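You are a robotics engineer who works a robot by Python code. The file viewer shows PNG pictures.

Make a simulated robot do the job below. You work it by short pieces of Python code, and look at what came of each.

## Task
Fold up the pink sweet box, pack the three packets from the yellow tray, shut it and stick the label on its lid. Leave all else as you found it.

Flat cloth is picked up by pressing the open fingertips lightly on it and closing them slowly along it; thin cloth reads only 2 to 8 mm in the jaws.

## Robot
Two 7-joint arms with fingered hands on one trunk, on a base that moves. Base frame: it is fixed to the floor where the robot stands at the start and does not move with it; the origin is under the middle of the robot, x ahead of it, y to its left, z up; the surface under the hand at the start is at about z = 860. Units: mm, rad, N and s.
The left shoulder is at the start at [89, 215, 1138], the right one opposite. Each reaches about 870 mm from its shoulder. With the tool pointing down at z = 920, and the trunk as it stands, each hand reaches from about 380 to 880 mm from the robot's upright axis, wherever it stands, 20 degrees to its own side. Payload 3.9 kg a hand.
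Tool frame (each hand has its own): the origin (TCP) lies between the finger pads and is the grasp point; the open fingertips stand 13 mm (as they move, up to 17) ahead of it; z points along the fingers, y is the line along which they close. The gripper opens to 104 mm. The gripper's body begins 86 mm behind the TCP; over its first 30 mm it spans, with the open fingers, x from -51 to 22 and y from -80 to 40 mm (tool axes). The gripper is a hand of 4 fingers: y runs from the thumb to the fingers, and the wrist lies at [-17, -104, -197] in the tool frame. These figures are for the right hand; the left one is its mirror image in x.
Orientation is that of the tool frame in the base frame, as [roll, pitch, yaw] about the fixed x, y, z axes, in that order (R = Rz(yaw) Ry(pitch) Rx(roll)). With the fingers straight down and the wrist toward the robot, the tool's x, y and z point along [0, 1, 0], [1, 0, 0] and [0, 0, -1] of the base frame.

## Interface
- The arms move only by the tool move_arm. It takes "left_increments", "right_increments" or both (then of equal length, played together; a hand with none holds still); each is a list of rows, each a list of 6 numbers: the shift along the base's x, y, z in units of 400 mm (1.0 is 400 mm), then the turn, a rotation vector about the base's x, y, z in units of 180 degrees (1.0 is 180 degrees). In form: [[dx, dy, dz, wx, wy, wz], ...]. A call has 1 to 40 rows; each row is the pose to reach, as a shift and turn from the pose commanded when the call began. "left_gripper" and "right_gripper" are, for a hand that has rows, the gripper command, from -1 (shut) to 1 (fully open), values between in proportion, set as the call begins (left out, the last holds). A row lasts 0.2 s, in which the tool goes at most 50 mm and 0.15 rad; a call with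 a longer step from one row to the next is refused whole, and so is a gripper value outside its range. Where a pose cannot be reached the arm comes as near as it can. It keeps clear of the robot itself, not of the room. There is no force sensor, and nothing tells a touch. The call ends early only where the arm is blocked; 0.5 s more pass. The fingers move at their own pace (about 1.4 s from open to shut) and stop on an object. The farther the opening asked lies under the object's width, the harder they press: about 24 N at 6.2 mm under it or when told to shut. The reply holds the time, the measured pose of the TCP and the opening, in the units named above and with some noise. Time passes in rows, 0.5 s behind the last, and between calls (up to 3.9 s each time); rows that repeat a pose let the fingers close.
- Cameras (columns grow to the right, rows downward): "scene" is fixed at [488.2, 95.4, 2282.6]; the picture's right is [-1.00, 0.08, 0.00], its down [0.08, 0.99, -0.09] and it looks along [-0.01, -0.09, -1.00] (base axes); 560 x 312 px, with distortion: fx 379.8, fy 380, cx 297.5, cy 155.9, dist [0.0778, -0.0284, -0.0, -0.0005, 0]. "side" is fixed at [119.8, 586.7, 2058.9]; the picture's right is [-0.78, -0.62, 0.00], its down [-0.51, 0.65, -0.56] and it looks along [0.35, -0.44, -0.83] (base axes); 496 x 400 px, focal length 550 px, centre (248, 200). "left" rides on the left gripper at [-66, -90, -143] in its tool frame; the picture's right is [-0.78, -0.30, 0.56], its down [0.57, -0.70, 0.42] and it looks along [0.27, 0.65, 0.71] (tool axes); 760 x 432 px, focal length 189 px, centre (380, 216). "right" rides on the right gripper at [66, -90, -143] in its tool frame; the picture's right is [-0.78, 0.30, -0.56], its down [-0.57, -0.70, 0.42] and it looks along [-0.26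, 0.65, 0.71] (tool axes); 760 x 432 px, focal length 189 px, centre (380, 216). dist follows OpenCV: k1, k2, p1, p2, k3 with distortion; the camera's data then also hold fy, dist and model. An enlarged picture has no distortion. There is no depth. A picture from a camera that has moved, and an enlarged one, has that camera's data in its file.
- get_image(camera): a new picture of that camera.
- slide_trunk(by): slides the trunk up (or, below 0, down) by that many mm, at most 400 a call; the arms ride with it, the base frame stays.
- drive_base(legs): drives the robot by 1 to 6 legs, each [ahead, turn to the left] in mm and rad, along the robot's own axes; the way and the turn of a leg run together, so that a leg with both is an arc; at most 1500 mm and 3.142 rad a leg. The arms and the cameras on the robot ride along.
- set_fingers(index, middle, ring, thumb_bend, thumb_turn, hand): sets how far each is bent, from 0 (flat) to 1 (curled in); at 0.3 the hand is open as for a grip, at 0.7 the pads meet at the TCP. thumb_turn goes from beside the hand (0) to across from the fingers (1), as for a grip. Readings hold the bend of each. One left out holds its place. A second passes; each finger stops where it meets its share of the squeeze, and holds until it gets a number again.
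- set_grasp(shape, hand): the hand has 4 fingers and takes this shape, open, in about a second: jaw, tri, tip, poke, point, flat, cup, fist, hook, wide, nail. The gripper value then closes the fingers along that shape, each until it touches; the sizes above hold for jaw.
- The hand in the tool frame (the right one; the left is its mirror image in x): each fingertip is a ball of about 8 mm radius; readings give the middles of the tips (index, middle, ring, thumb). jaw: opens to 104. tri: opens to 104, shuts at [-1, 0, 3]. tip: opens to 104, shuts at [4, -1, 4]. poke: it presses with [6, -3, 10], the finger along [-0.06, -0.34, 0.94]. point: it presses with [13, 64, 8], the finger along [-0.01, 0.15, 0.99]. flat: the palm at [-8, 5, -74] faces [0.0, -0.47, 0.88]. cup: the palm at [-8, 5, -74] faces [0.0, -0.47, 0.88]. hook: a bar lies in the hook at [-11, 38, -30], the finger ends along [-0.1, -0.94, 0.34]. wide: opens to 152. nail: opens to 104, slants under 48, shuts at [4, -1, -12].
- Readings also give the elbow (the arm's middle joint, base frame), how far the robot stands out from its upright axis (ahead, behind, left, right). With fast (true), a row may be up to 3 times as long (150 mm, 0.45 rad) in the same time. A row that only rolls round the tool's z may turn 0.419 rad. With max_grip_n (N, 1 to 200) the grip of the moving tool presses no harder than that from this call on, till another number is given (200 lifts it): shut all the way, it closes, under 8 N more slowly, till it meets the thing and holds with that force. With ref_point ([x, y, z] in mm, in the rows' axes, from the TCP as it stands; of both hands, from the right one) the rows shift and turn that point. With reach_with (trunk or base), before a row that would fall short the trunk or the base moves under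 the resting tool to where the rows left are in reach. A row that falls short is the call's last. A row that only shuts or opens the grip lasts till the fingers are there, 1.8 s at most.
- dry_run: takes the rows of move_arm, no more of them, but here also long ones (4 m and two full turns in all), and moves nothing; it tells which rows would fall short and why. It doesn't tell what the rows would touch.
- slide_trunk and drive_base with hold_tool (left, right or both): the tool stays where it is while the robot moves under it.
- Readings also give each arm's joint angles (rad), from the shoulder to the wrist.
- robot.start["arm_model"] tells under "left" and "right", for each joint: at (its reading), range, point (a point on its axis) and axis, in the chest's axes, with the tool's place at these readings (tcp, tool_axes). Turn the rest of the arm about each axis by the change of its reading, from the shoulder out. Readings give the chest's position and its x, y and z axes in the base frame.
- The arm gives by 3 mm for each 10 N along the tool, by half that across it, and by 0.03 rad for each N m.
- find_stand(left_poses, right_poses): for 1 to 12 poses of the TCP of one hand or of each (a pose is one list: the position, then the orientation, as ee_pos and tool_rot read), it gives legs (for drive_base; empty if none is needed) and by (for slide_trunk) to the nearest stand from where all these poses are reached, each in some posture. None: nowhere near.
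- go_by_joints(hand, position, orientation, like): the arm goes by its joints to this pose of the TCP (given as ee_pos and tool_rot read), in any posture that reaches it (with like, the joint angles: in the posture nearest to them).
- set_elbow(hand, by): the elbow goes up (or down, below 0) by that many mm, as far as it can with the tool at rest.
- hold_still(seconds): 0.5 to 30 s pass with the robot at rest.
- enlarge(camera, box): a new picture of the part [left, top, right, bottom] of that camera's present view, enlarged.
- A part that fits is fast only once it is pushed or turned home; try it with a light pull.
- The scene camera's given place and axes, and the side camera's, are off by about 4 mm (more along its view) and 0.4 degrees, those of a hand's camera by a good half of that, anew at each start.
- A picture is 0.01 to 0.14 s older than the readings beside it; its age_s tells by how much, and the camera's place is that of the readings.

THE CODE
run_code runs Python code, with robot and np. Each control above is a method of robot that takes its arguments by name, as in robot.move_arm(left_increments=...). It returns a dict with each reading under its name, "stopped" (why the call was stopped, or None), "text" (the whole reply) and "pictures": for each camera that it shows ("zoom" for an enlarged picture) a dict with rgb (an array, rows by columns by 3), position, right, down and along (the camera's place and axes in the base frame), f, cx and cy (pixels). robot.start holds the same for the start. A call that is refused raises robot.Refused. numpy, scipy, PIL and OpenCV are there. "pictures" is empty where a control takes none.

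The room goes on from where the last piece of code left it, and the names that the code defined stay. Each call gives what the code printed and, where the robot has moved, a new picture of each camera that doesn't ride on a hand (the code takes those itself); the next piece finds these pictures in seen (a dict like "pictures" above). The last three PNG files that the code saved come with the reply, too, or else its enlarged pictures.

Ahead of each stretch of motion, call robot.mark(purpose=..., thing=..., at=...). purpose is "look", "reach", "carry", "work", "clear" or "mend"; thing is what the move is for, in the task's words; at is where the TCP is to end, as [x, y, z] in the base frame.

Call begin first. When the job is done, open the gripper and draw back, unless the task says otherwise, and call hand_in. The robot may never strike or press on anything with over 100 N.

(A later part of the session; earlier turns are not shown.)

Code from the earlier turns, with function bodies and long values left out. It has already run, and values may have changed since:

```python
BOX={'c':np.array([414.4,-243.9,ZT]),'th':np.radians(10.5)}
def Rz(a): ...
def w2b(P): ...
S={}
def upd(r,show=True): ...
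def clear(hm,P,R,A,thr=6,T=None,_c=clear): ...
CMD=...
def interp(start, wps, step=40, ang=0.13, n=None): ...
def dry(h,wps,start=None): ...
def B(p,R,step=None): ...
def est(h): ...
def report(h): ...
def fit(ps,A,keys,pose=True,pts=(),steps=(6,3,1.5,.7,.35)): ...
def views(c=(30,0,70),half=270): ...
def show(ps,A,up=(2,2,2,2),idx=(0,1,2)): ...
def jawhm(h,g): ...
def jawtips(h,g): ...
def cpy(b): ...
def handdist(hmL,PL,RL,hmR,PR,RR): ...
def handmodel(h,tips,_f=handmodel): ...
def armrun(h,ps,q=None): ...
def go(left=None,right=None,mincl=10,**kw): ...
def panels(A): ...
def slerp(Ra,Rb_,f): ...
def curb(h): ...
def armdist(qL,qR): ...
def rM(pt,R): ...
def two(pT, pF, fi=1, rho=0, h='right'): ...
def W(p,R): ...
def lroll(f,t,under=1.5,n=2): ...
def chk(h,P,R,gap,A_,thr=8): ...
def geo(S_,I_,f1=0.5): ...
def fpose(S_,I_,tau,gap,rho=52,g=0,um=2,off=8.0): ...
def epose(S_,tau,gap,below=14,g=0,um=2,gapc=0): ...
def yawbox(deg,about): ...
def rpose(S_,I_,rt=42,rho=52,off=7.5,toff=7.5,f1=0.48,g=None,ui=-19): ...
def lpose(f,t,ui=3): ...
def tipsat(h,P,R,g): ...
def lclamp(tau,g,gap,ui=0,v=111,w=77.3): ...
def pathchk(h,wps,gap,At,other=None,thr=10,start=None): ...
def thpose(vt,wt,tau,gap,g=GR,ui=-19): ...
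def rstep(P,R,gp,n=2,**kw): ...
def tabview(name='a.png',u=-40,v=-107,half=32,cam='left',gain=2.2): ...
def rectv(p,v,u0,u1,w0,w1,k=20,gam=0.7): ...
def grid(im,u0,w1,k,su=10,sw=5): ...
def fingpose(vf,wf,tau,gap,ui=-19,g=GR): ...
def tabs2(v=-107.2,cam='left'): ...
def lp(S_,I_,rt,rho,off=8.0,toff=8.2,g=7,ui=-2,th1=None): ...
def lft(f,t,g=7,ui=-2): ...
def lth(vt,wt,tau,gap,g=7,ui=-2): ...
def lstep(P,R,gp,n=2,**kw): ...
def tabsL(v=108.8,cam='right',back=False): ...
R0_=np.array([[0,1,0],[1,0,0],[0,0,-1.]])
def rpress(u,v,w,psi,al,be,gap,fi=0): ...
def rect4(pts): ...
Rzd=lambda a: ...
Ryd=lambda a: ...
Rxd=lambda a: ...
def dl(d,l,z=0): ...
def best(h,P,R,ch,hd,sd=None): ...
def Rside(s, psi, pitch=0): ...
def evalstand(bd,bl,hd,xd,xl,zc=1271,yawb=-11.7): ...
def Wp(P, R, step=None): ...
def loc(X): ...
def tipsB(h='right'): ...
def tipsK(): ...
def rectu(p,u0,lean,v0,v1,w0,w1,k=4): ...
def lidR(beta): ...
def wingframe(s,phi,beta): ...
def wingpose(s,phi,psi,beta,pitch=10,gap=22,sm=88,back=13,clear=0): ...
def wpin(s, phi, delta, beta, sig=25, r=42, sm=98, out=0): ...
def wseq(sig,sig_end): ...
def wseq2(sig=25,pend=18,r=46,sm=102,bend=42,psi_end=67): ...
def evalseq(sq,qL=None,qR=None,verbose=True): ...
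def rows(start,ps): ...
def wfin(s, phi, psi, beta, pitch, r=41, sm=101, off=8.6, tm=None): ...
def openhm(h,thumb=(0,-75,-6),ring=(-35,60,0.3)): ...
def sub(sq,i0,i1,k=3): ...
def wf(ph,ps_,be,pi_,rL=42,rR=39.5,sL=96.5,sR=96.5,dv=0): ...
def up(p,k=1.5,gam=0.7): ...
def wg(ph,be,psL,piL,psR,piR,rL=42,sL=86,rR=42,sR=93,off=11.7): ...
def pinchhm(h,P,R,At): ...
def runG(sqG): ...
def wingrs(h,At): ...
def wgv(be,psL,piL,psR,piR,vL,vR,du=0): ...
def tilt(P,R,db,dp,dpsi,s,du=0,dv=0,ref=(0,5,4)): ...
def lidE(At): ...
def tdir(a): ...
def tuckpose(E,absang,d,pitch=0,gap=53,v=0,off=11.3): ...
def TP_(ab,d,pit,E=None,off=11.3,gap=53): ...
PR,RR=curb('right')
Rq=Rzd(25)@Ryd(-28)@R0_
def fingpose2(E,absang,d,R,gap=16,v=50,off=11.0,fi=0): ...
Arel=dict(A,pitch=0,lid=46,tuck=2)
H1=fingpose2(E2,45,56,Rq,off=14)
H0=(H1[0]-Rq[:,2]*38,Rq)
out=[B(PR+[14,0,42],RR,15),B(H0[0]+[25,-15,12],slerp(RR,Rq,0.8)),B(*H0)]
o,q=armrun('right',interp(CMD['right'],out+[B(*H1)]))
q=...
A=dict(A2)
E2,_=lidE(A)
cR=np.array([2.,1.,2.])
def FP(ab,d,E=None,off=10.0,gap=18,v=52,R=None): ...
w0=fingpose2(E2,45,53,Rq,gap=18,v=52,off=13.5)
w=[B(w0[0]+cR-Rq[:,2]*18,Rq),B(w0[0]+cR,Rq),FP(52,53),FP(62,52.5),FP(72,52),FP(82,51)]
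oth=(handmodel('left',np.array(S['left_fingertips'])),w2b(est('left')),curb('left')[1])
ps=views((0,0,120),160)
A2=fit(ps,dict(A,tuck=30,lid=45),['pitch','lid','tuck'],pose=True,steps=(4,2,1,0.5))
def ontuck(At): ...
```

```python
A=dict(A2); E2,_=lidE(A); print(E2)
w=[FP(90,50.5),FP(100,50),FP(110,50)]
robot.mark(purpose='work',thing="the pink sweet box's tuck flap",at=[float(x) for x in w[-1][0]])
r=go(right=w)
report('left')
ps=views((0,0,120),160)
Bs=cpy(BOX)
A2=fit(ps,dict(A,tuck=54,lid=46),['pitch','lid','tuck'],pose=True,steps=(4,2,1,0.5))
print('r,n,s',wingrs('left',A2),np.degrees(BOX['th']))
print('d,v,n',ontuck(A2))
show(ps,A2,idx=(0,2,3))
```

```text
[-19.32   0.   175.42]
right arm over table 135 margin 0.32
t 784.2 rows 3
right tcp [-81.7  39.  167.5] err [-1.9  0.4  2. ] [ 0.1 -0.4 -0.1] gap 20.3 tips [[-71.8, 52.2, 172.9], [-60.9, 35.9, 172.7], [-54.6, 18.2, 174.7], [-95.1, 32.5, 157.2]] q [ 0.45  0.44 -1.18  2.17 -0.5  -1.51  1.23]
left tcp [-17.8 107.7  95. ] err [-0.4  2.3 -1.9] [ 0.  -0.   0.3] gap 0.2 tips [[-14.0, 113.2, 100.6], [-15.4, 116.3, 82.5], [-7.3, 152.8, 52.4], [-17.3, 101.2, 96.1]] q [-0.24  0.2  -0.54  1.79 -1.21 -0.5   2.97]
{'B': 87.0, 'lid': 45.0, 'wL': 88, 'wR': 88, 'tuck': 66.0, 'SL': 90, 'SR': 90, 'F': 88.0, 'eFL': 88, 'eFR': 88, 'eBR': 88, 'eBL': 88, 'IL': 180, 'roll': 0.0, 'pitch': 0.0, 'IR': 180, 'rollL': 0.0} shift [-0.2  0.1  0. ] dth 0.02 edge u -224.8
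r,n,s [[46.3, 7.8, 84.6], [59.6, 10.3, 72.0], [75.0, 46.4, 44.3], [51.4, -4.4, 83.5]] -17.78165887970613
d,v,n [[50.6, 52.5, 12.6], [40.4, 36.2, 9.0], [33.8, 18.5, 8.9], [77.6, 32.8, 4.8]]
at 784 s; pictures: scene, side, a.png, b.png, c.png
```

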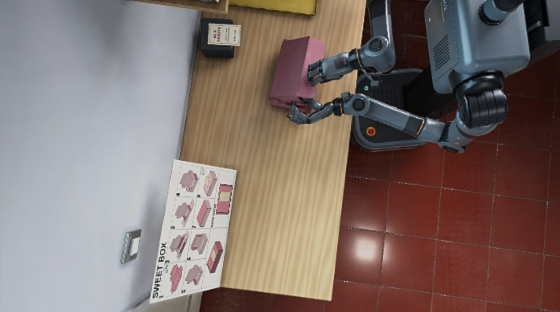

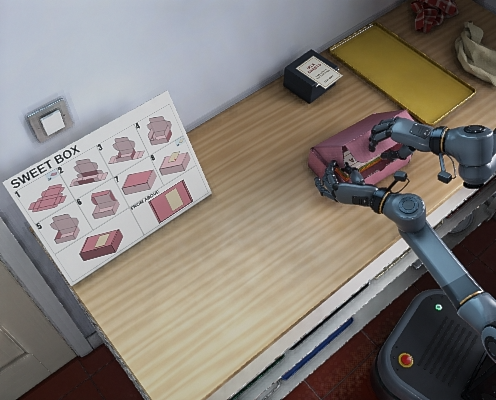

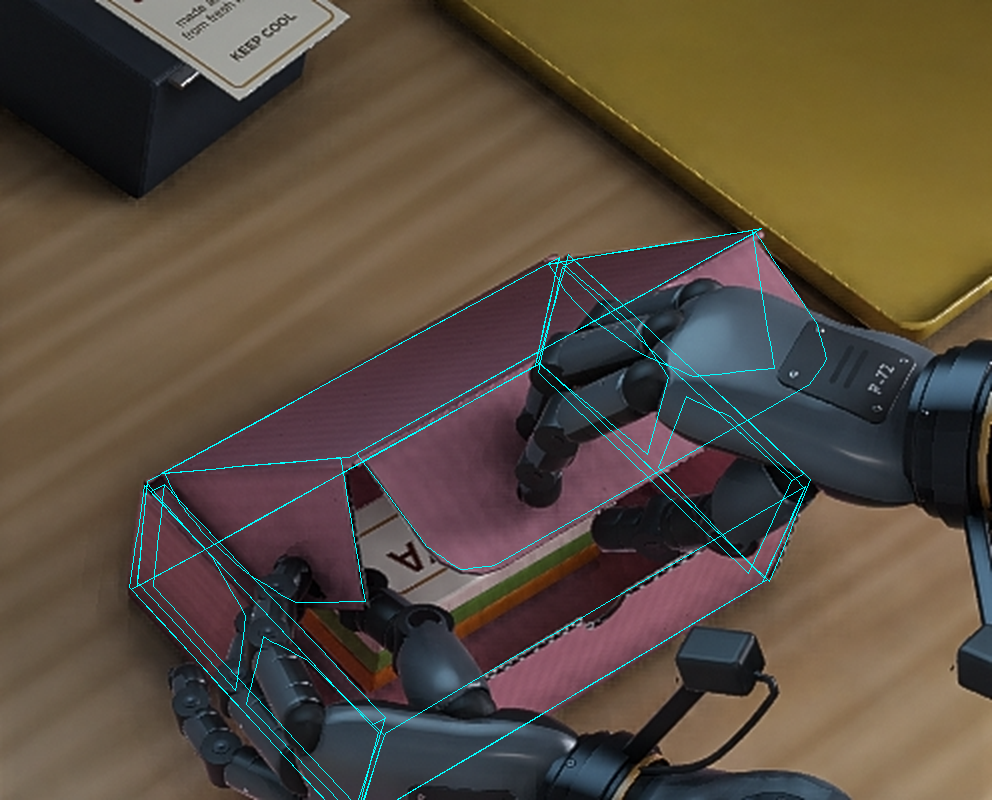

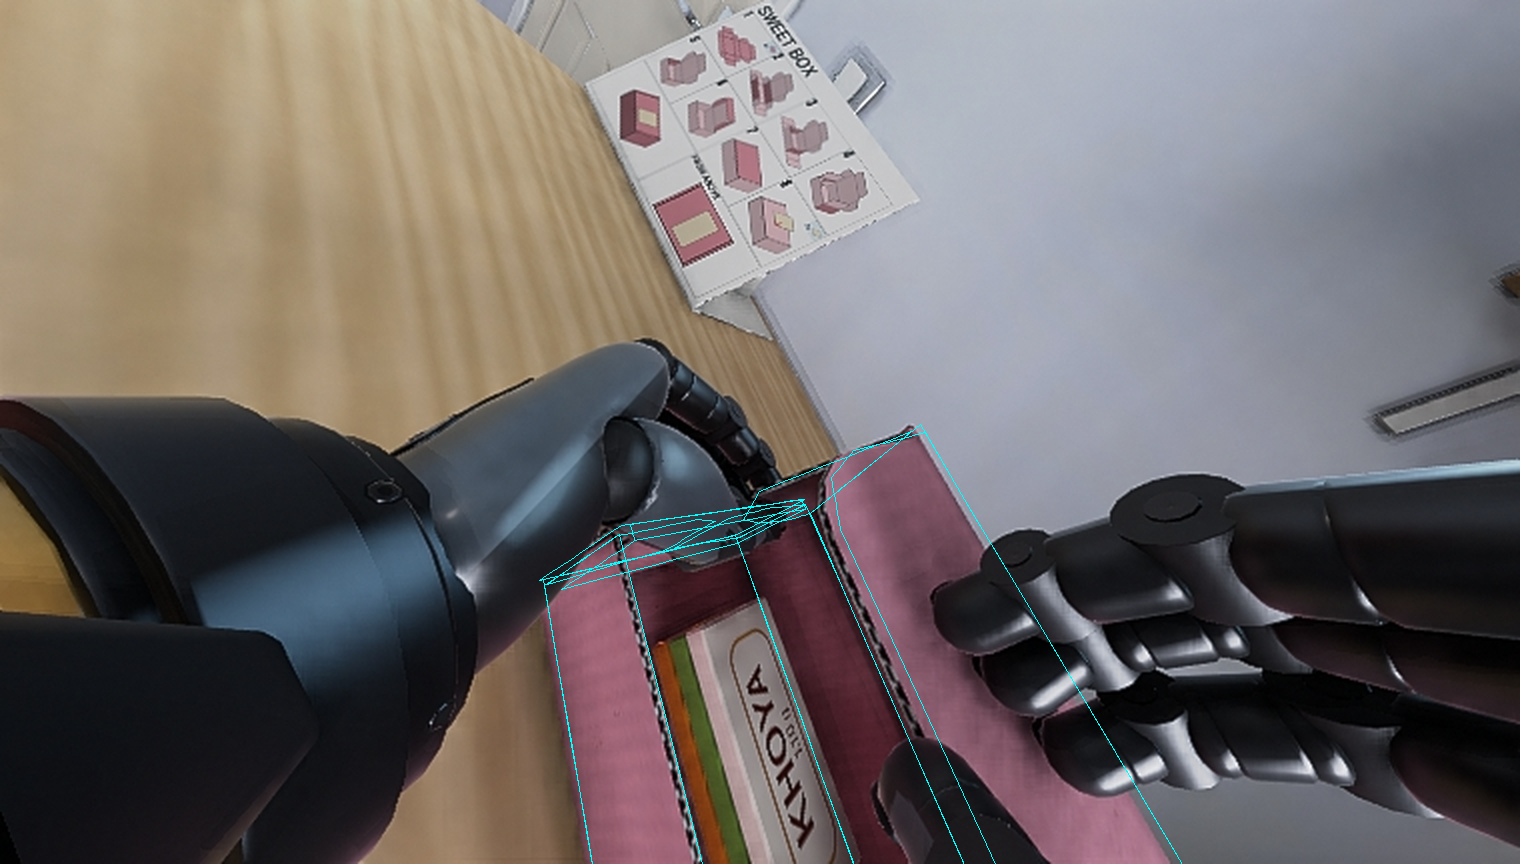

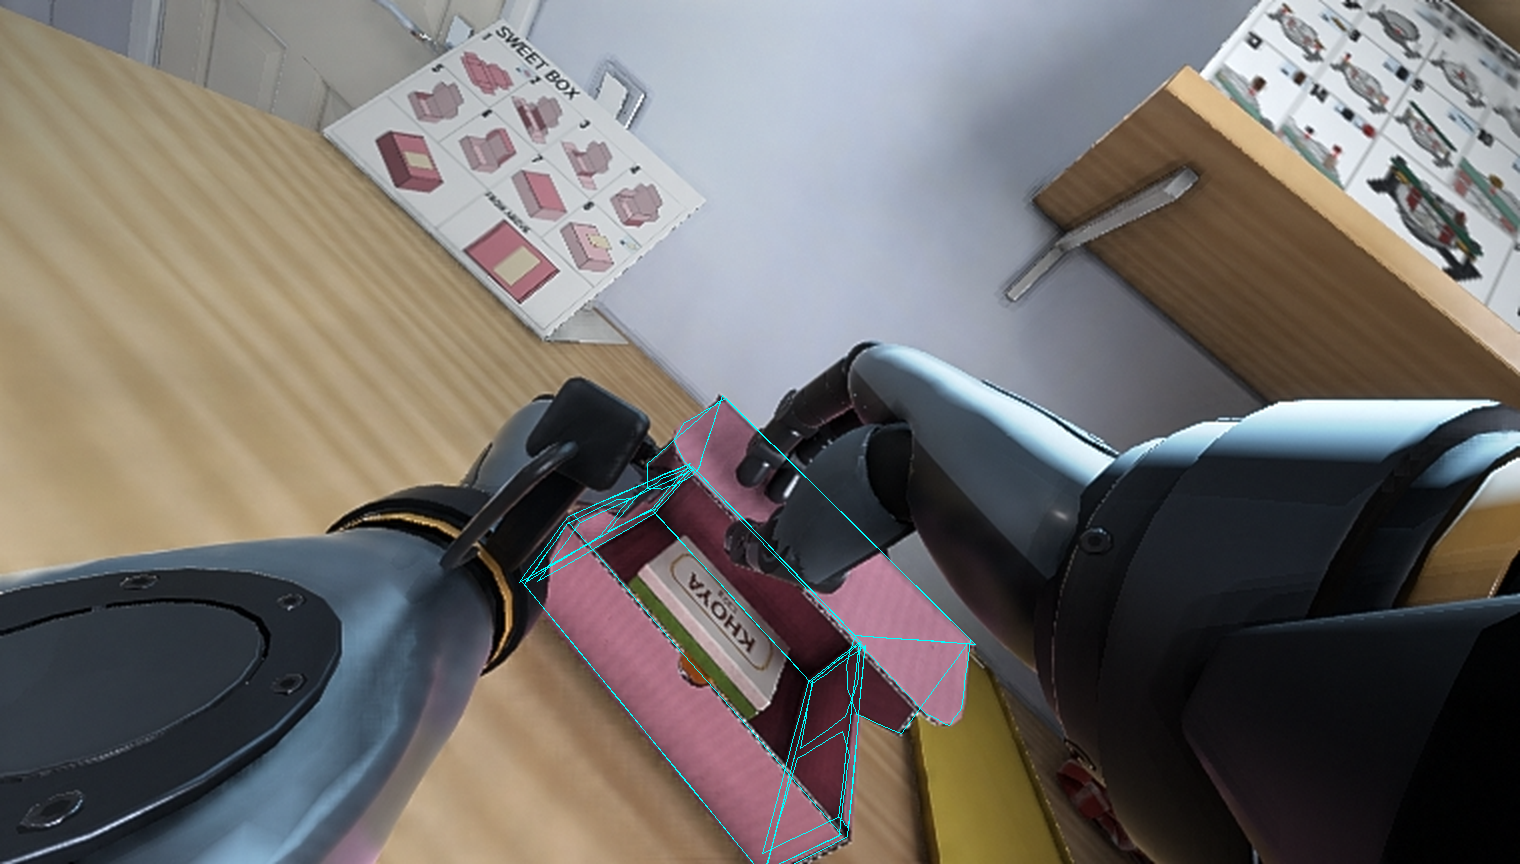

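```python
A=dict(A2); E2,_=lidE(A)
R2=Rzd(10)@Ryd(-14)@R0_
Pa,_=fingpose2(E2,84,49,slerp(Rq,R2,0.5),gap=18,v=50,off=11); Pb,_=fingpose2(E2,64,50,R2,gap=18,v=48,off=13)
w=[FP(98,50),B(Pa+cR,slerp(Rq,R2,0.5)),B(Pb+cR,R2)]
robot.mark(purpose='reach',thing="the pink sweet box's tuck flap",at=[float(x) for x in w[-1][0]])
r=go(right=w)
report('left')
ps=views((0,0,120),160)
Bs=cpy(BOX)
A2=fit(ps,dict(A,tuck=36,lid=44),['lid','tuck'],pose=False,steps=(8,4,2,1,0.5))
print('r,n,s',wingrs('left',A2),np.degrees(BOX['th']))
print('d,v,n',ontuck(A2))
show(ps,A2,idx=(0,2,3))
```

```text
right arm over table 133 margin 0.15
t 785.7 rows 5
right tcp [-73.6  37.1 209.3] err [-1.2 -1.1 -1.8] [-0.   0.3 -0.2] gap 19.6 tips [[-59.7, 47.4, 210.9], [-55.2, 29.2, 209.0], [-51.6, 10.1, 212.2], [-90.3, 33.9, 203.1]] q [ 0.57  0.15 -0.99  2.08 -0.31 -1.95  1.14]
left tcp [-17.6 107.5  96.7] err [-0.4  2.2 -0.2] [ 0.  -0.1  0.3] gap 0.2 tips [[-14.9, 112.9, 102.8], [-15.1, 116.1, 84.1], [-7.0, 152.6, 54.0], [-17.4, 101.7, 98.3]] q [-0.24  0.2  -0.54  1.8  -1.21 -0.5   2.96]
{'B': 87.0, 'lid': 44.0, 'wL': 88, 'wR': 88, 'tuck': 27.5, 'SL': 90, 'SR': 90, 'F': 88.0, 'eFL': 88, 'eFR': 88, 'eBR': 88, 'eBL': 88, 'IL': 180, 'roll': 0.0, 'pitch': 0.0, 'IR': 180, 'rollL': 0.0} shift [0. 0. 0.] dth 0.0 edge u -224.8
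r,n,s [[47.0, 6.7, 86.7], [59.5, 9.4, 72.7], [74.4, 45.4, 44.7], [51.4, -4.8, 84.9]] -17.78165887970613
d,v,n [[51.5, 47.6, 14.8], [46.6, 29.4, 14.7], [44.4, 10.3, 19.0], [77.1, 34.0, -3.7]]
at 786 s; pictures: scene, side, a.png, b.png, c.png
```

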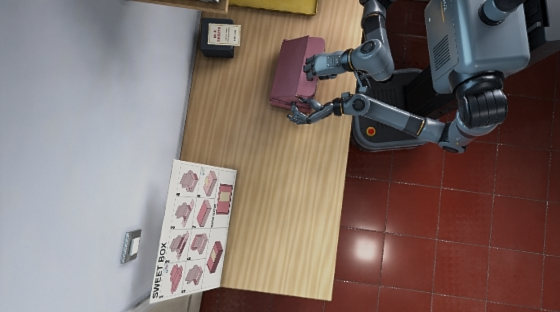

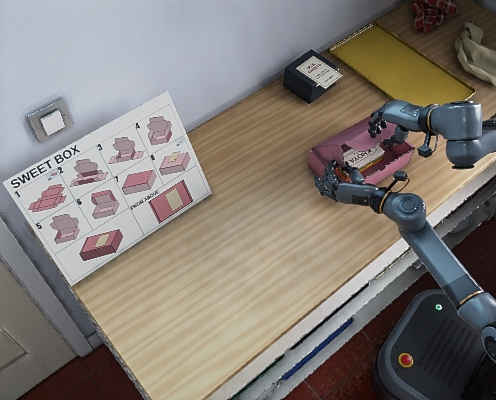

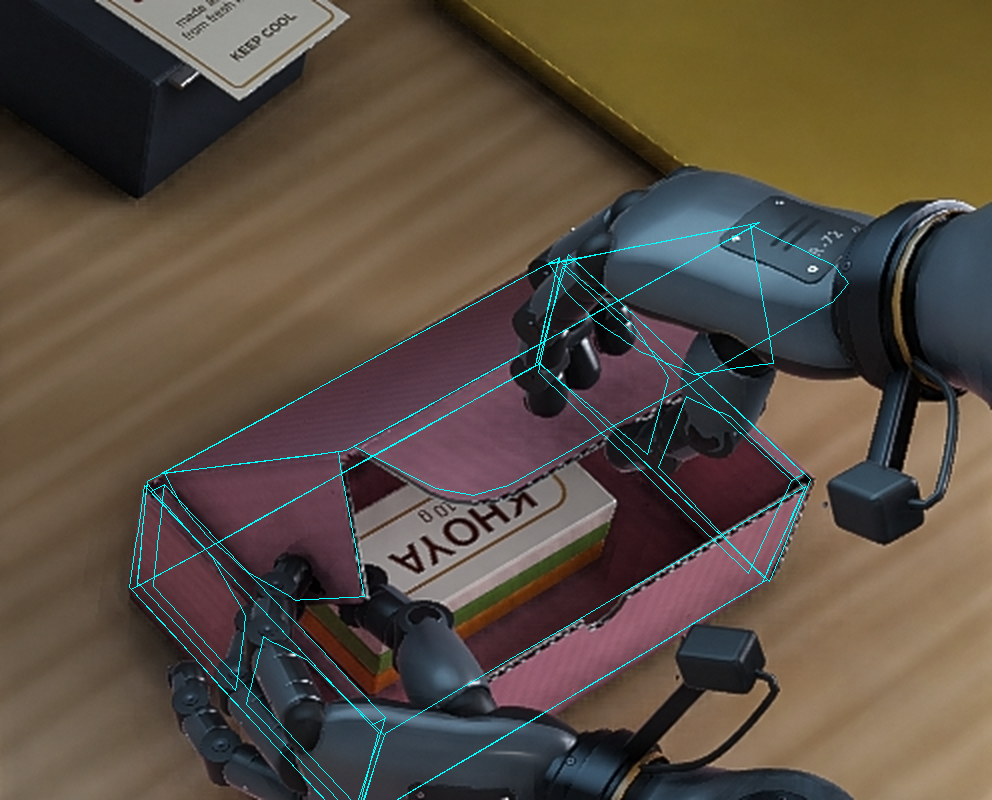

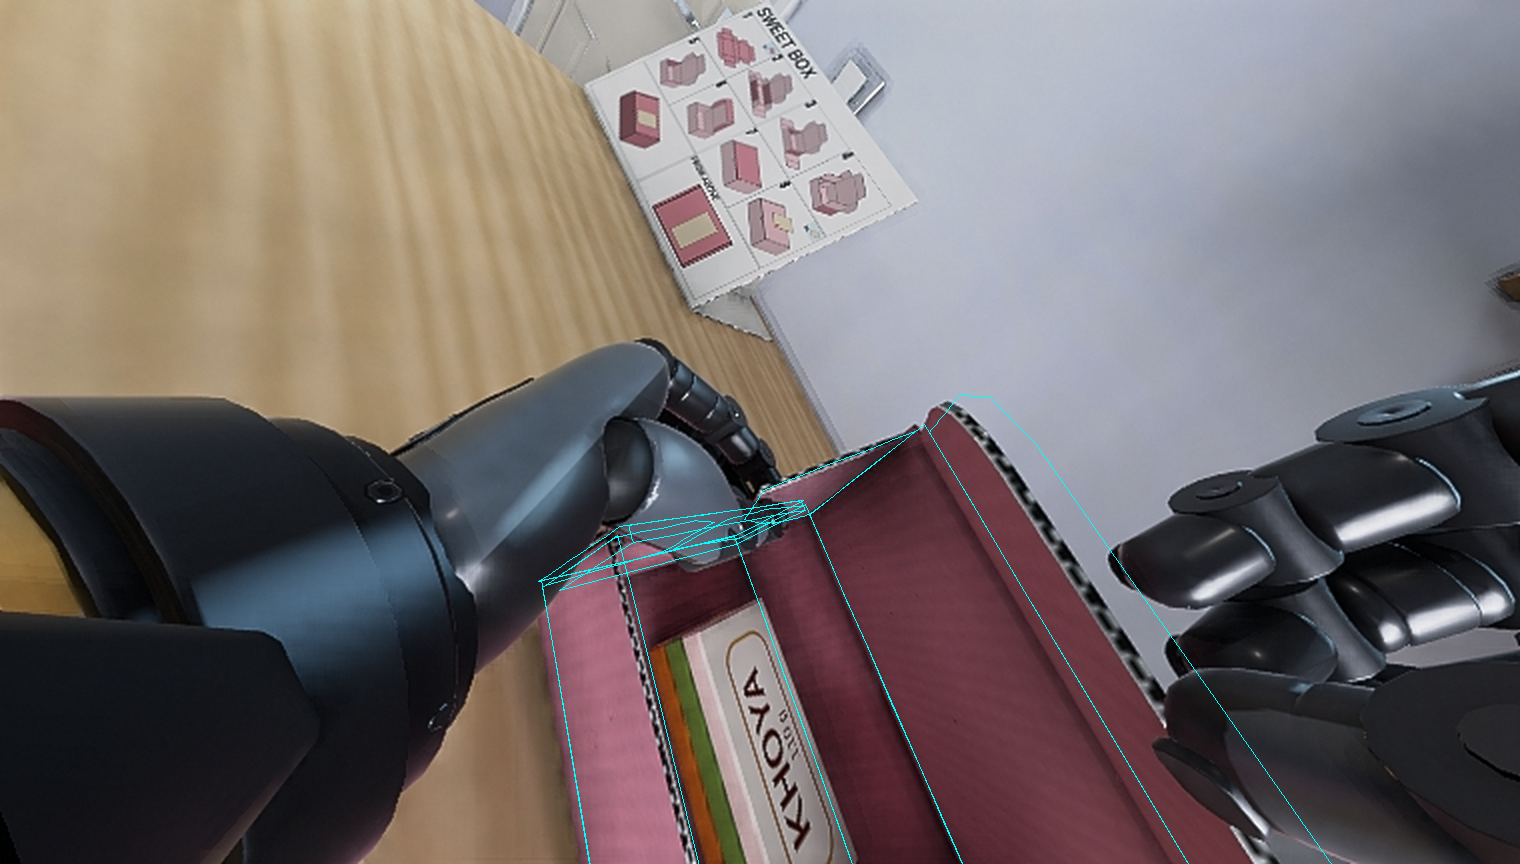

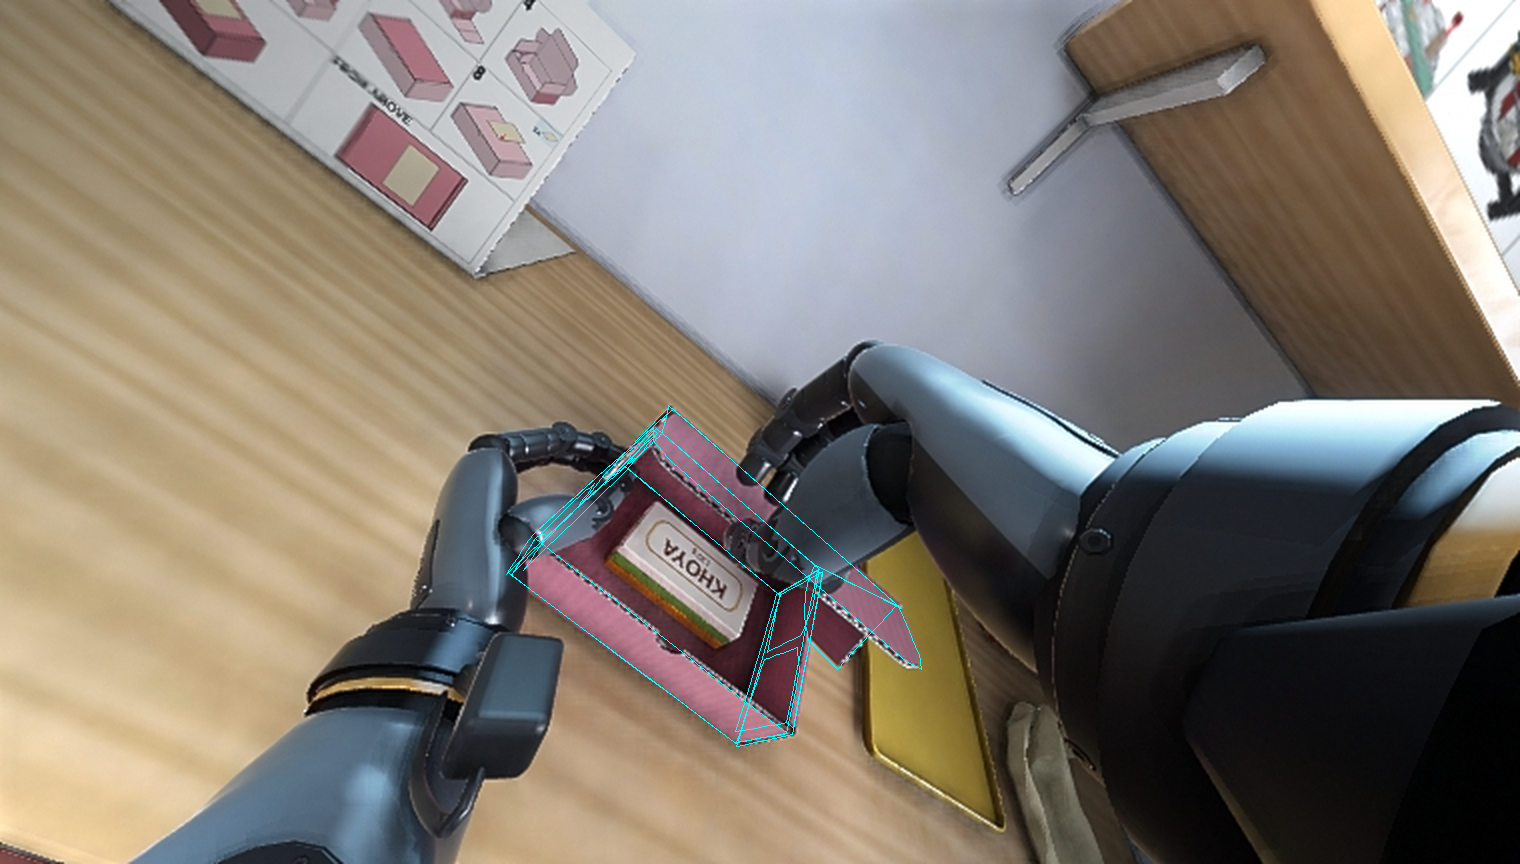

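```python
A=dict(A2,tuck=32)
from scipy.optimize import brentq
def roof(At,th,d,gap,yaw=5,v=32,offT=10.3,offF=10.3,pitch=None):
    E,H=lidE(At); be=At['lid']+At['B']-90
    t,n=tdir(be+th); c=E+t*d+n*offT; c[1]=v; _,nl=tdir(be); tt=jawtips('right',gap)
    def pose(p):
        R=Rzd(yaw)@Ryd(-p)@R0_; return c-R@tt[3],R
    def f(p):
        P,R=pose(p); return min((P+R@tt[i]-E)@nl for i in range(3))-offF
    p=brentq(f,-40,80) if pitch is None else pitch
    return (*pose(p),p,f(p))
q=np.array(S['right_joint angles']); oth=(handmodel('left',np.array(S['left_fingertips'])),w2b(est('left')),curb('left')[1])
for gap in (36,42,50):
    print('gap',gap)
    for be,th,d,pit in ((41,32,48,14),(41,55,46,14),(41,75,44,12),(41,92,42,None),(41,102,41,None),(41,112,41,None),(55,112,41,None),(70,110,40,None)):
        At=dict(A,lid=be+3,tuck=th); P,R,p,f=roof(At,th,d,gap,pitch=pit)
        oo,q=armrun('right',[B(P,R)]*2,q)
        print(be,th,P.round(0),round(p,1),round(f,1),oo[-1],chk('right',P,R,gap,At,8),handdist(*oth,jawhm('right',gap),P,R))
```

```text
gap 36
41 32 [-35.  34. 210.] 14 18.4 (160, np.float64(0.16), 0) {'th3-tuck': 0.7} (72, 'cam', 'th1')
41 55 [-39.  34. 192.] 14 3.3 (183, np.float64(0.24), 0) {'index3-lid': 7.9, 'index3-tuck': 7.9, 'th3-tuck': 0.4} (62, 'cam', 'th1')
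41 75 [-36.  34. 175.] 12 -5.7 (177, np.float64(0.27), 0) {'index3-lid': -3.8, 'middle3-lid': -2.7, 'ring3-lid': 0.6, 'index3-tuck': -0.7, 'middle3-tuck': 0.7, 'ring3-tuck': 2.1, 'th3-tuck': 0.2} (56, 'cam', 'cam')
Traceback (most recent call last):
  File "code530", line 16, in <module>
    At=dict(A,lid=be+3,tuck=th); P,R,p,f=roof(At,th,d,gap,pitch=pit)
                                         ~~~~^^^^^^^^^^^^^^^^^^^^^^^
  File "code530", line 10, in roof
    p=brentq(f,-40,80) if pitch is None else pitch
      ~~~~~~^^^^^^^^^^
ValueError: f(a) and f(b) must have different signs
at 786 s; pictures: none, as the robot has not moved
```

```python
def roof(At,th,d,gap,yaw=5,v=32,offT=10.3,offF=10.3,pitch=None):
    E,H=lidE(At); be=At['lid']+At['B']-90
    t,n=tdir(be+th); c=E+t*d+n*offT; c[1]=v; _,nl=tdir(be); tt=jawtips('right',gap)
    def pose(p):
        R=Rzd(yaw)@Ryd(-p)@R0_; return c-R@tt[3],R
    def f(p):
        P,R=pose(p); return min((P+R@tt[i]-E)@nl for i in range(3))-offF
    p=brentq(f,be-85,be+5) if pitch is None else pitch
    return (*pose(p),p,f(p))
for gap in (46,54,62):
    print('gap',gap); q=np.array(S['right_joint angles'])
    for be,th,d,pit in ((41,32,48,14),(41,55,46,14),(41,75,44,12),(41,92,42,None),(41,102,41,None),(41,112,41,None),(55,112,41,None),(70,110,40,None)):
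        At=dict(A,lid=be+3,tuck=th)
        try: P,R,p,f=roof(At,th,d,gap,pitch=pit)
        except Exception as e: print(be,th,'none'); continue
        oo,q=armrun('right',[B(P,R)]*2,q)
        print(be,th,P.round(0),round(p,1),round(f,1),oo[-1],chk('right',P,R,gap,At,8),handdist(*oth,jawhm('right',gap),P,R))
```

```text
gap 46
41 32 [-30.  35. 211.] 14 27.1 (161, np.float64(0.16), 0) {'th3-tuck': 0.7} (74, 'cam', 'th1')
41 55 [-34.  35. 193.] 14 12.0 (185, np.float64(0.24), 0) {'th3-tuck': 0.4} (64, 'cam', 'th1')
41 75 [-31.  35. 176.] 12 2.8 (178, np.float64(0.27), 0) {'index3-lid': 4.7, 'middle3-lid': 5.8, 'th3-tuck': 0.2} (58, 'cam', 'cam')
41 92 [-25.  35. 165.] 11.4 -0.0 (172, np.float64(0.3), 0) {'index3-lid': 1.9, 'middle3-lid': 3.0, 'ring3-lid': 6.3, 'th3-tuck': 0.2} (51, 'cam', 'cam')
41 102 [-20.  35. 159.] 11.3 -0.0 (152, np.float64(0.31), 0) {'index3-lid': 1.9, 'middle3-lid': 3.0, 'ring3-lid': 6.3, 'th3-tuck': 0.2} (48, 'cam', 'cam')
41 112 [-15.  35. 154.] 10.6 -0.0 (151, np.float64(0.32), 0) {'index3-lid': 1.9, 'middle3-lid': 3.0, 'ring3-lid': 6.4, 'th3-tuck': 0.3} (48, 'cam', 'cam')
55 112 [-33.  34. 129.] 24.3 -0.0 (155, np.float64(0.44), 0) {'index3-lid': 1.9, 'middle3-lid': 2.6, 'ring3-lid': 5.7, 'th3-tuck': 0.3} (-20, 'cam', 'cam')
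70 110 [-45.  34.  99.] 37.6 0.0 (116, np.float64(0.52), 0) {'th3-F': 2.6, 'index3-lid': 1.9, 'middle3-lid': 2.2, 'ring3-lid': 5.0, 'th3-tuck': 0.3} (-23, 'wrist', 'cam')
gap 54
41 32 [-27.  35. 212.] 14 34.0 (163, np.float64(0.16), 0) {'th3-tuck': 0.7} (75, 'cam', 'th1')
41 55 [-31.  35. 194.] 14 18.9 (167, np.float64(0.24), 0) {'th3-tuck': 0.4} (66, 'cam', 'th1')
41 75 [-27.  35. 177.] 12 9.6 (179, np.float64(0.27), 0) {'th3-tuck': 0.2} (60, 'cam', 'cam')
41 92 [-20.  35. 160.] 2.1 0.0 (152, np.float64(0.2), 0) {'index3-lid': 1.9, 'middle3-lid': 3.0, 'ring3-lid': 6.8, 'th3-tuck': 0.2} (62, 'th1', 'th3')
41 102 [-15.  35. 154.] 2.0 0.0 (150, np.float64(0.21), 0) {'index3-lid': 1.9, 'middle3-lid': 3.0, 'ring3-lid': 6.8, 'th3-tuck': 0.2} (60, 'th1', 'th3')
41 112 [-10.  35. 149.] 1.5 0.0 (149, np.float64(0.22), 0) {'index3-lid': 1.9, 'middle3-lid': 3.0, 'ring3-lid': 6.8, 'th3-tuck': 0.3} (59, 'th1', 'th3')
55 112 [-27.  35. 125.] 15.2 0.0 (152, np.float64(0.4), 0) {'index3-lid': 1.9, 'middle3-lid': 2.7, 'ring3-lid': 6.1, 'th3-tuck': 0.3} (5, 'cam', 'cam')
70 110 [-39.  35.  97.] 29.0 0.0 (119, np.float64(0.5), 0) {'th3-F': 2.6, 'index3-lid': 1.9, 'middle3-lid': 2.2, 'ring3-lid': 5.3, 'th3-tuck': 0.3} (-14, 'brk', 'cam')
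gap 62
41 32 [-23.  35. 213.] 14 40.9 (164, np.float64(0.16), 0) {'th3-tuck': 0.7} (78, 'cam', 'th1')
41 55 [-27.  35. 195.] 14 25.8 (168, np.float64(0.24), 0) {'th3-tuck': 0.4} (68, 'cam', 'th1')
41 75 [-24.  35. 178.] 12 16.4 (161, np.float64(0.27), 0) {'th3-tuck': 0.2} (62, 'cam', 'cam')
41 92 [-16.  35. 156.] -4.3 -0.0 (161, np.float64(0.14), 0) {'index3-lid': 1.9, 'middle3-lid': 3.0, 'ring3-lid': 7.0, 'th3-tuck': 0.2} (62, 'th1', 'th3')
41 102 [-11.  35. 150.] -4.4 0.0 (160, np.float64(0.15), 0) {'index3-lid': 1.9, 'middle3-lid': 3.0, 'ring3-lid': 7.0, 'th3-tuck': 0.2} (60, 'th1', 'th3')
41 112 [ -6.  35. 144.] -4.7 -0.0 (160, np.float64(0.16), 0) {'index3-lid': 1.9, 'middle3-lid': 3.0, 'ring3-lid': 7.0, 'th3-tuck': 0.3} (59, 'th1', 'th3')
55 112 [-22.  35. 122.] 9.0 0.0 (137, np.float64(0.33), 0) {'index3-lid': 1.9, 'middle3-lid': 2.7, 'ring3-lid': 6.4, 'th3-tuck': 0.3} (22, 'cam', 'cam')
70 110 [-33.  35.  95.] 23.0 -0.0 (130, np.float64(0.49), 0) {'th3-F': 2.6, 'index3-lid': 1.9, 'middle3-lid': 2.2, 'ring3-lid': 5.5, 'th3-tuck': 0.3} (-27, 'cam', 'cam')
at 786 s; pictures: none, as the robot has not moved
```

```python
G=52; cR=np.array([2.,0.5,1.5])
def RF(be,th,d,pit=None,off=10.3,offF=10.3,v=32,B_=None):
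    Bb=A['B'] if B_ is None else B_
    At=dict(A,B=Bb,lid=be+90-Bb,tuck=th); P,R,p,f=roof(At,th,d,G,pitch=pit,offT=off,offF=offF,v=v); return B(P+cR,R,50)
PR,RR=curb('right')
w=[B(PR+[18,0,20],RR),RF(41,32,48,14,off=21),RF(41,36,48,14),RF(41,50,47,13),RF(41,63,46,11),RF(41,76,45,8),RF(41,88,44,5),RF(41.5,99,43),RF(42,110,42.5)]
pathchk('right',w[:2],40,A,other=oth,thr=12)
robot.mark(purpose='work',thing="the pink sweet box's tuck flap",at=[float(x) for x in w[-1][0]])
r=go(right=w,rg=G)
report('left')
ps=views((0,0,110),160)
Bs=cpy(BOX)
A2=fit(ps,dict(A,tuck=100,lid=45),['pitch','lid','tuck'],pose=True,steps=(4,2,1,0.5))
print('r,n,s',wingrs('left',A2),np.degrees(BOX['th']))
print('d,v,n',ontuck(A2))
show(ps,A2,idx=(0,2,3))
```

```text
0 [-54.  38. 231.] {} (68, 'th2', 'cam')
1 [-22.  35. 224.] {} (87, 'th1', 'cam')
right arm over table 128 margin 0.09
t 787.9 rows 9
right tcp [-15.8  36.4 152.2] err [-3.4  1.   1.5] [ 0.1  0.4 -0.2] gap 54.0 tips [[15.6, 49.8, 151.9], [19.2, 28.1, 152.5], [20.9, 7.1, 155.1], [-51.8, 33.7, 145.1]] q [ 0.55  0.14 -0.86  1.87 -0.2  -1.82  1.16]
left tcp [-18.7 107.7  95.3] err [-1.5  2.4 -1.5] [ 0.  -0.   0.3] gap 0.2 tips [[-16.0, 113.1, 101.5], [-16.2, 116.3, 82.8], [-8.2, 152.8, 52.7], [-18.2, 100.8, 97.1]] q [-0.24  0.2  -0.54  1.79 -1.21 -0.5   2.97]
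{'B': 87.0, 'lid': 45.5, 'wL': 88, 'wR': 88, 'tuck': 104.5, 'SL': 90, 'SR': 90, 'F': 88.0, 'eFL': 88, 'eFR': 88, 'eBR': 88, 'eBL': 88, 'IL': 180, 'roll': 0.0, 'pitch': 0.0, 'IR': 180, 'rollL': 0.0} shift [-0.3 -0.4  0. ] dth 0.15 edge u -224.4
r,n,s [[47.0, 8.1, 87.5], [59.9, 10.8, 73.9], [75.4, 46.8, 46.2], [51.1, -4.4, 85.8]] -17.63165887970613
d,v,n [[0.1, 50.3, -43.5], [-2.3, 28.6, -46.2], [-5.4, 7.6, -46.1], [42.5, 34.4, 9.3]]
at 788 s; pictures: scene, side, a.png, b.png, c.png
```

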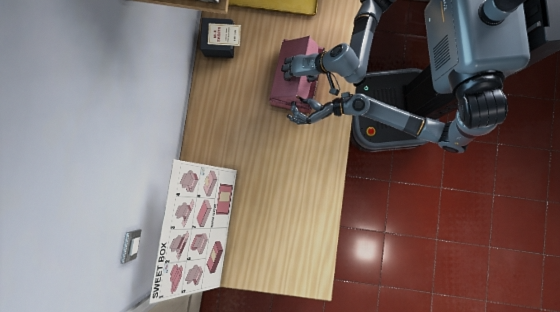

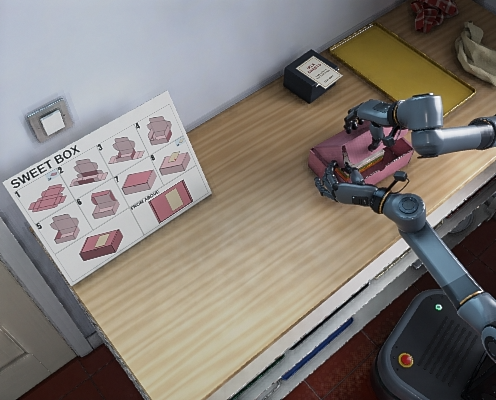

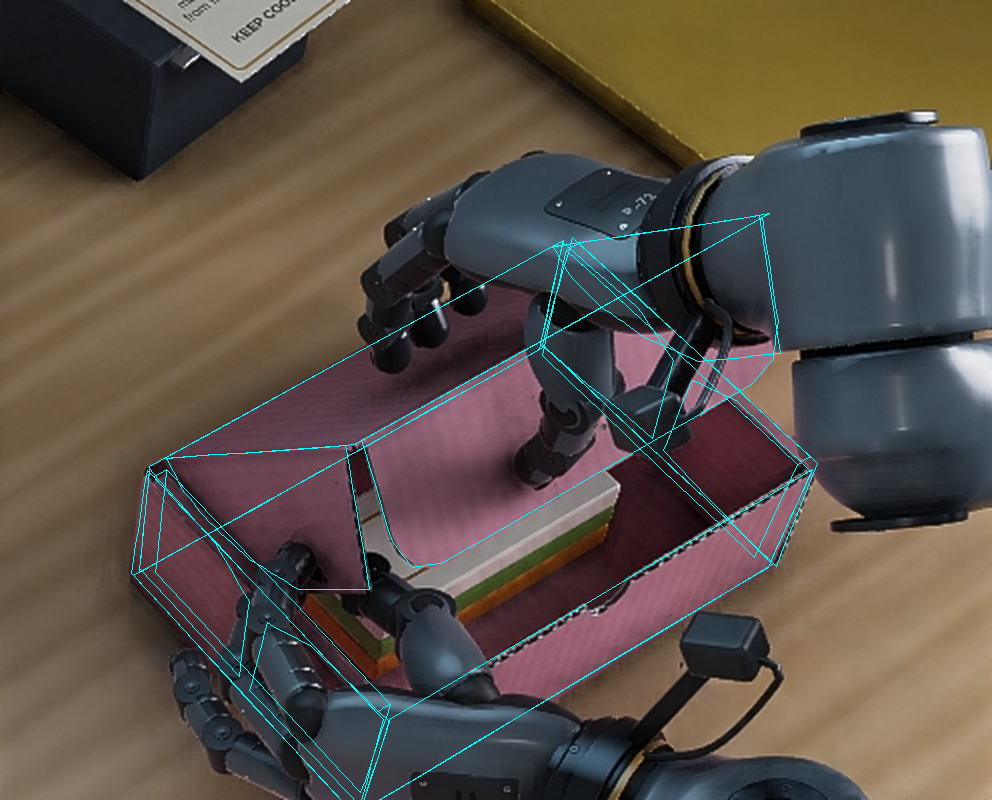

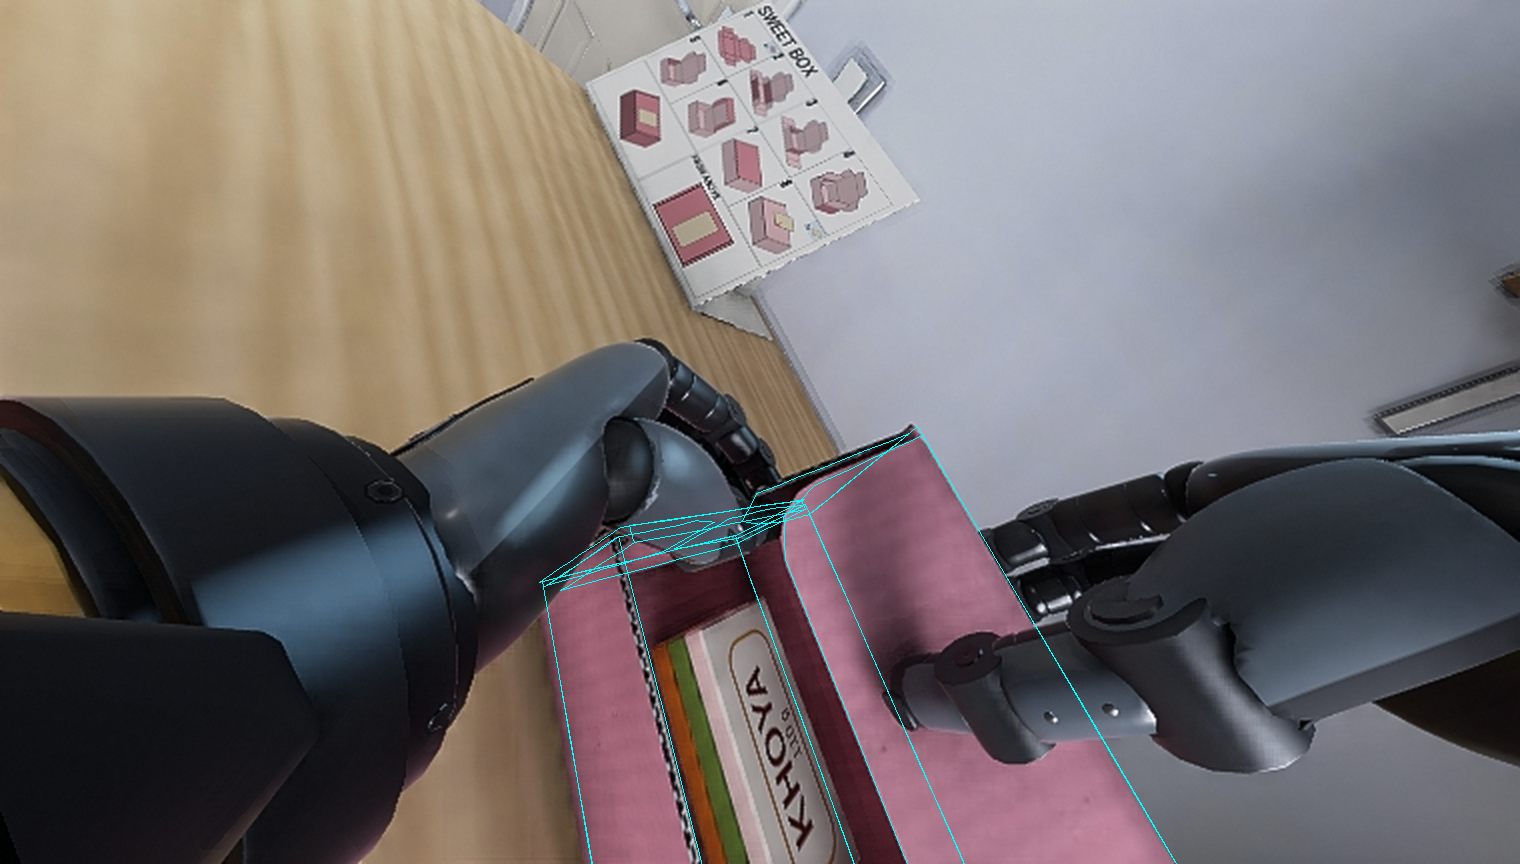

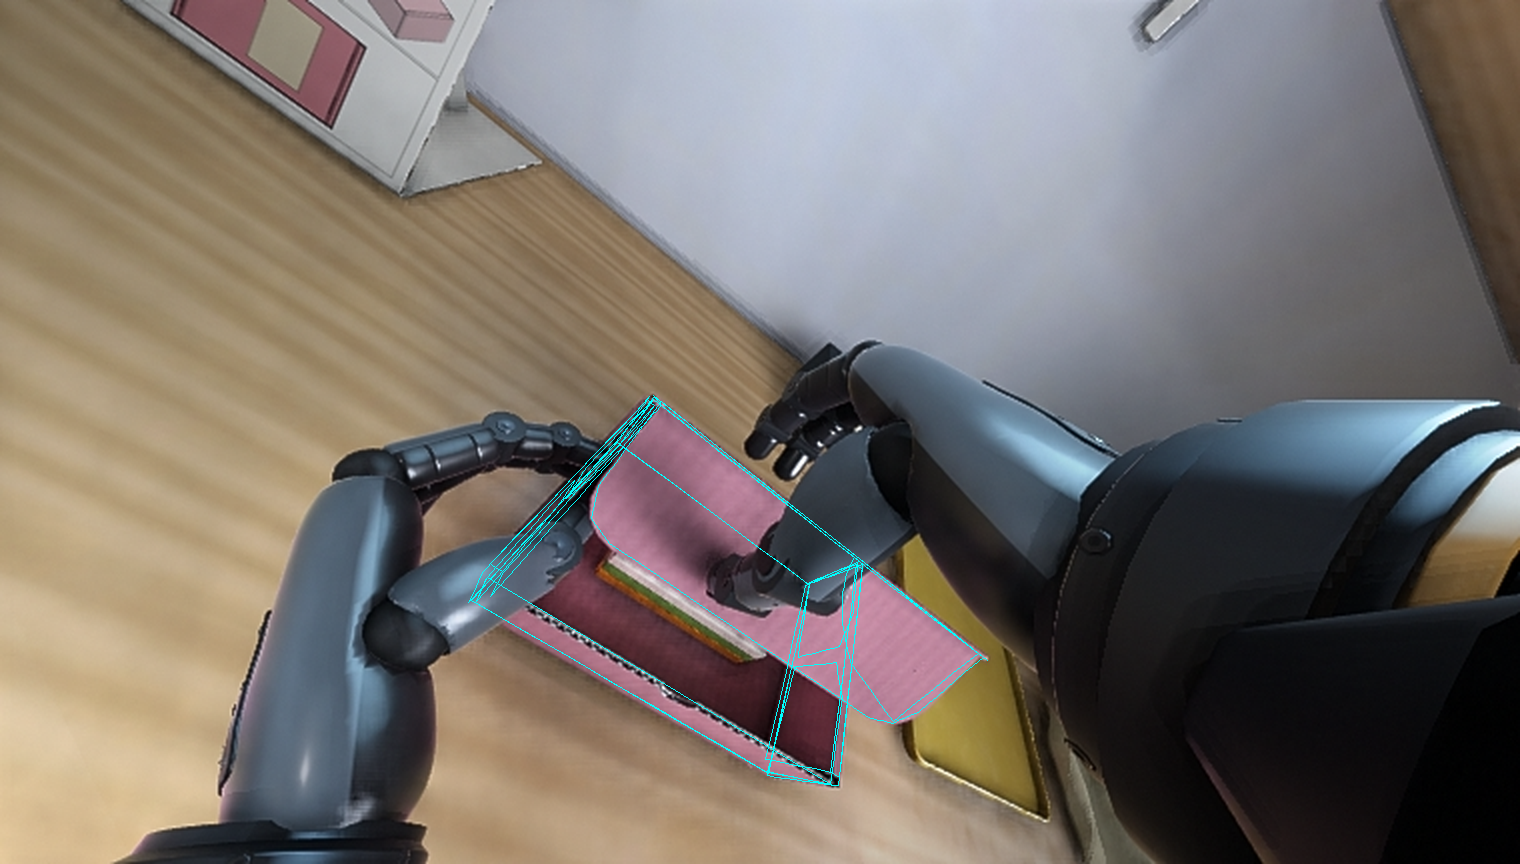

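```python
A=dict(A2)
PL,RL=curb('left')
hLo=handmodel('left',np.array([[-9,27,4],[11,27,4],[34.4,52.7,0.9],[0,-19,3]]))
RL2=Rz(-BOX['th'])@Rz(np.radians(-5))@Rside(1,52,24)
wl=[B(PL+[-30,4,1],RL,16),B(PL+[-40,70,14],slerp(RL,RL2,0.4)),B((-55,250,150),RL2)]
hR=(jawhm('right',54),w2b(est('right')),curb('right')[1])
for p_,R_ in interp(CMD['left'],wl,step=20):
    Pb=w2b(p_)+[0,2,0]; Rb_=Rz(-BOX['th'])@R_; print(Pb.round(),{k:round(v,1) for k,v in clear(hLo,Pb,Rb_,A,9).items()},handdist(hLo,Pb,Rb_,*hR))
print(dry('left',wl)[:50]); print(armrun('left',interp(CMD['left'],wl))[0])
```

```text
[-32. 110.  97.] {'th2-tuck': 8.2, 'th3-wL': 6.6} (51, 'th2', 'th3')
[-47. 112.  98.] {} (55, 'th2', 'th3')
[-49. 128. 101.] {'th3-wL': 3.7} (67, 'cam', 'cam')
[-52. 145. 104.] {} (66, 'cam', 'cam')
[-54. 161. 108.] {} (67, 'cam', 'cam')
[-57. 178. 111.] {} (72, 'cam', 'cam')
[-56. 193. 119.] {} (74, 'cam', 'cam')
[-56. 207. 127.] {} (79, 'cam', 'cam')
[-56. 222. 134.] {} (86, 'cam', 'cam')
[-55. 237. 142.] {} (97, 'cam', 'cam')
[-55. 252. 150.] {} (109, 'cam', 'cam')
every row is in reach
left fingertips at the last 
[(35, np.float64(0.31), 0), (180, np.float64(0.21), 0), (193, np.float64(0.42), 0), (206, np.float64(0.46), 0), (113, np.float64(0.4), 0), (139, np.float64(0.35), 0), (164, np.float64(0.32), 0)]
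at 788 s; pictures: scene, side
```

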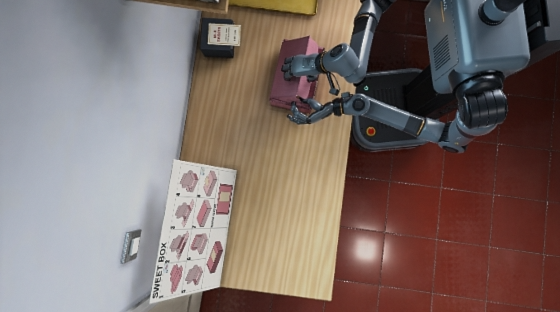

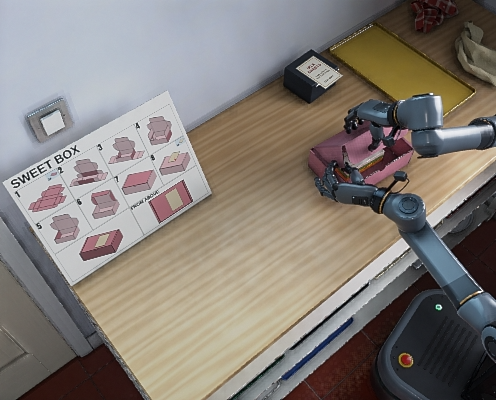

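```python
RLa=Ryd(3)@RL
wl=[B(PL+[-35,4,0],RLa,18),B(PL+[-42,70,10],slerp(RLa,RL2,0.4)),B((-55,250,150),RL2)]
robot.mark(purpose='clear',thing="the pink sweet box's left lid wing",at=[float(x) for x in wl[-1][0]])
r=robot.set_fingers(hand='left',index=0.55,middle=0.55,thumb_bend=0.62); upd(r,False); print(S['left_bend'],S['left_fingertips'])
r=go(left=wl)
report('right')
ps=views((0,0,100),160)
Bs=cpy(BOX)
A2=fit(ps,dict(A),['pitch','lid','tuck'],pose=True,steps=(3,1.5,0.7))
print(np.degrees(BOX['th']),'d,v,n',ontuck(A2))
show(ps,A2,idx=(0,2,3))
```

```text
[0.55, 0.55, 0.35, 0.55, 1.0] [[-8.5, 27.1, 3.6], [10.7, 28.7, 4.1], [34.0, 53.4, -0.5], [0.8, -19.7, 2.8]]
left arm over table 43 margin 0.3
t 791.2 rows 7
left tcp [-56.7 250.9 150.6] err [-1.7  0.9  0.6] [-0.2 -0.2 -0.1] gap 32.4 tips [[-40.1, 274.2, 150.4], [-46.6, 273.6, 132.3], [-50.3, 295.5, 106.2], [-62.2, 232.0, 153.9]] q [-0.21  0.83 -0.35  2.15 -0.13 -0.61  2.48]
right tcp [-15.2  36.1 150.9] err [-3.1  0.2  0.2] [-0.1  0.3 -0.2] gap 51.9 tips [[16.3, 49.4, 150.6], [19.9, 27.7, 151.3], [21.5, 6.7, 154.0], [-49.9, 33.3, 144.2]] q [ 0.55  0.15 -0.86  1.87 -0.2  -1.81  1.16]
{'B': 87.0, 'lid': 47.0, 'wL': 88, 'wR': 88, 'tuck': 95.5, 'SL': 90, 'SR': 90, 'F': 88.0, 'eFL': 88, 'eFR': 88, 'eBR': 88, 'eBL': 88, 'IL': 180, 'roll': 0.0, 'pitch': 0.0, 'IR': 180, 'rollL': 0.0} shift [8.7 0.3 0. ] dth -0.3 edge u -233.2
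-17.931658879706127 d,v,n [[-2.8, 49.3, -37.8], [-5.8, 27.7, -40.2], [-8.9, 6.6, -39.7], [44.9, 32.9, 8.2]]
at 791 s; pictures: scene, side, a.png, b.png, c.png
```

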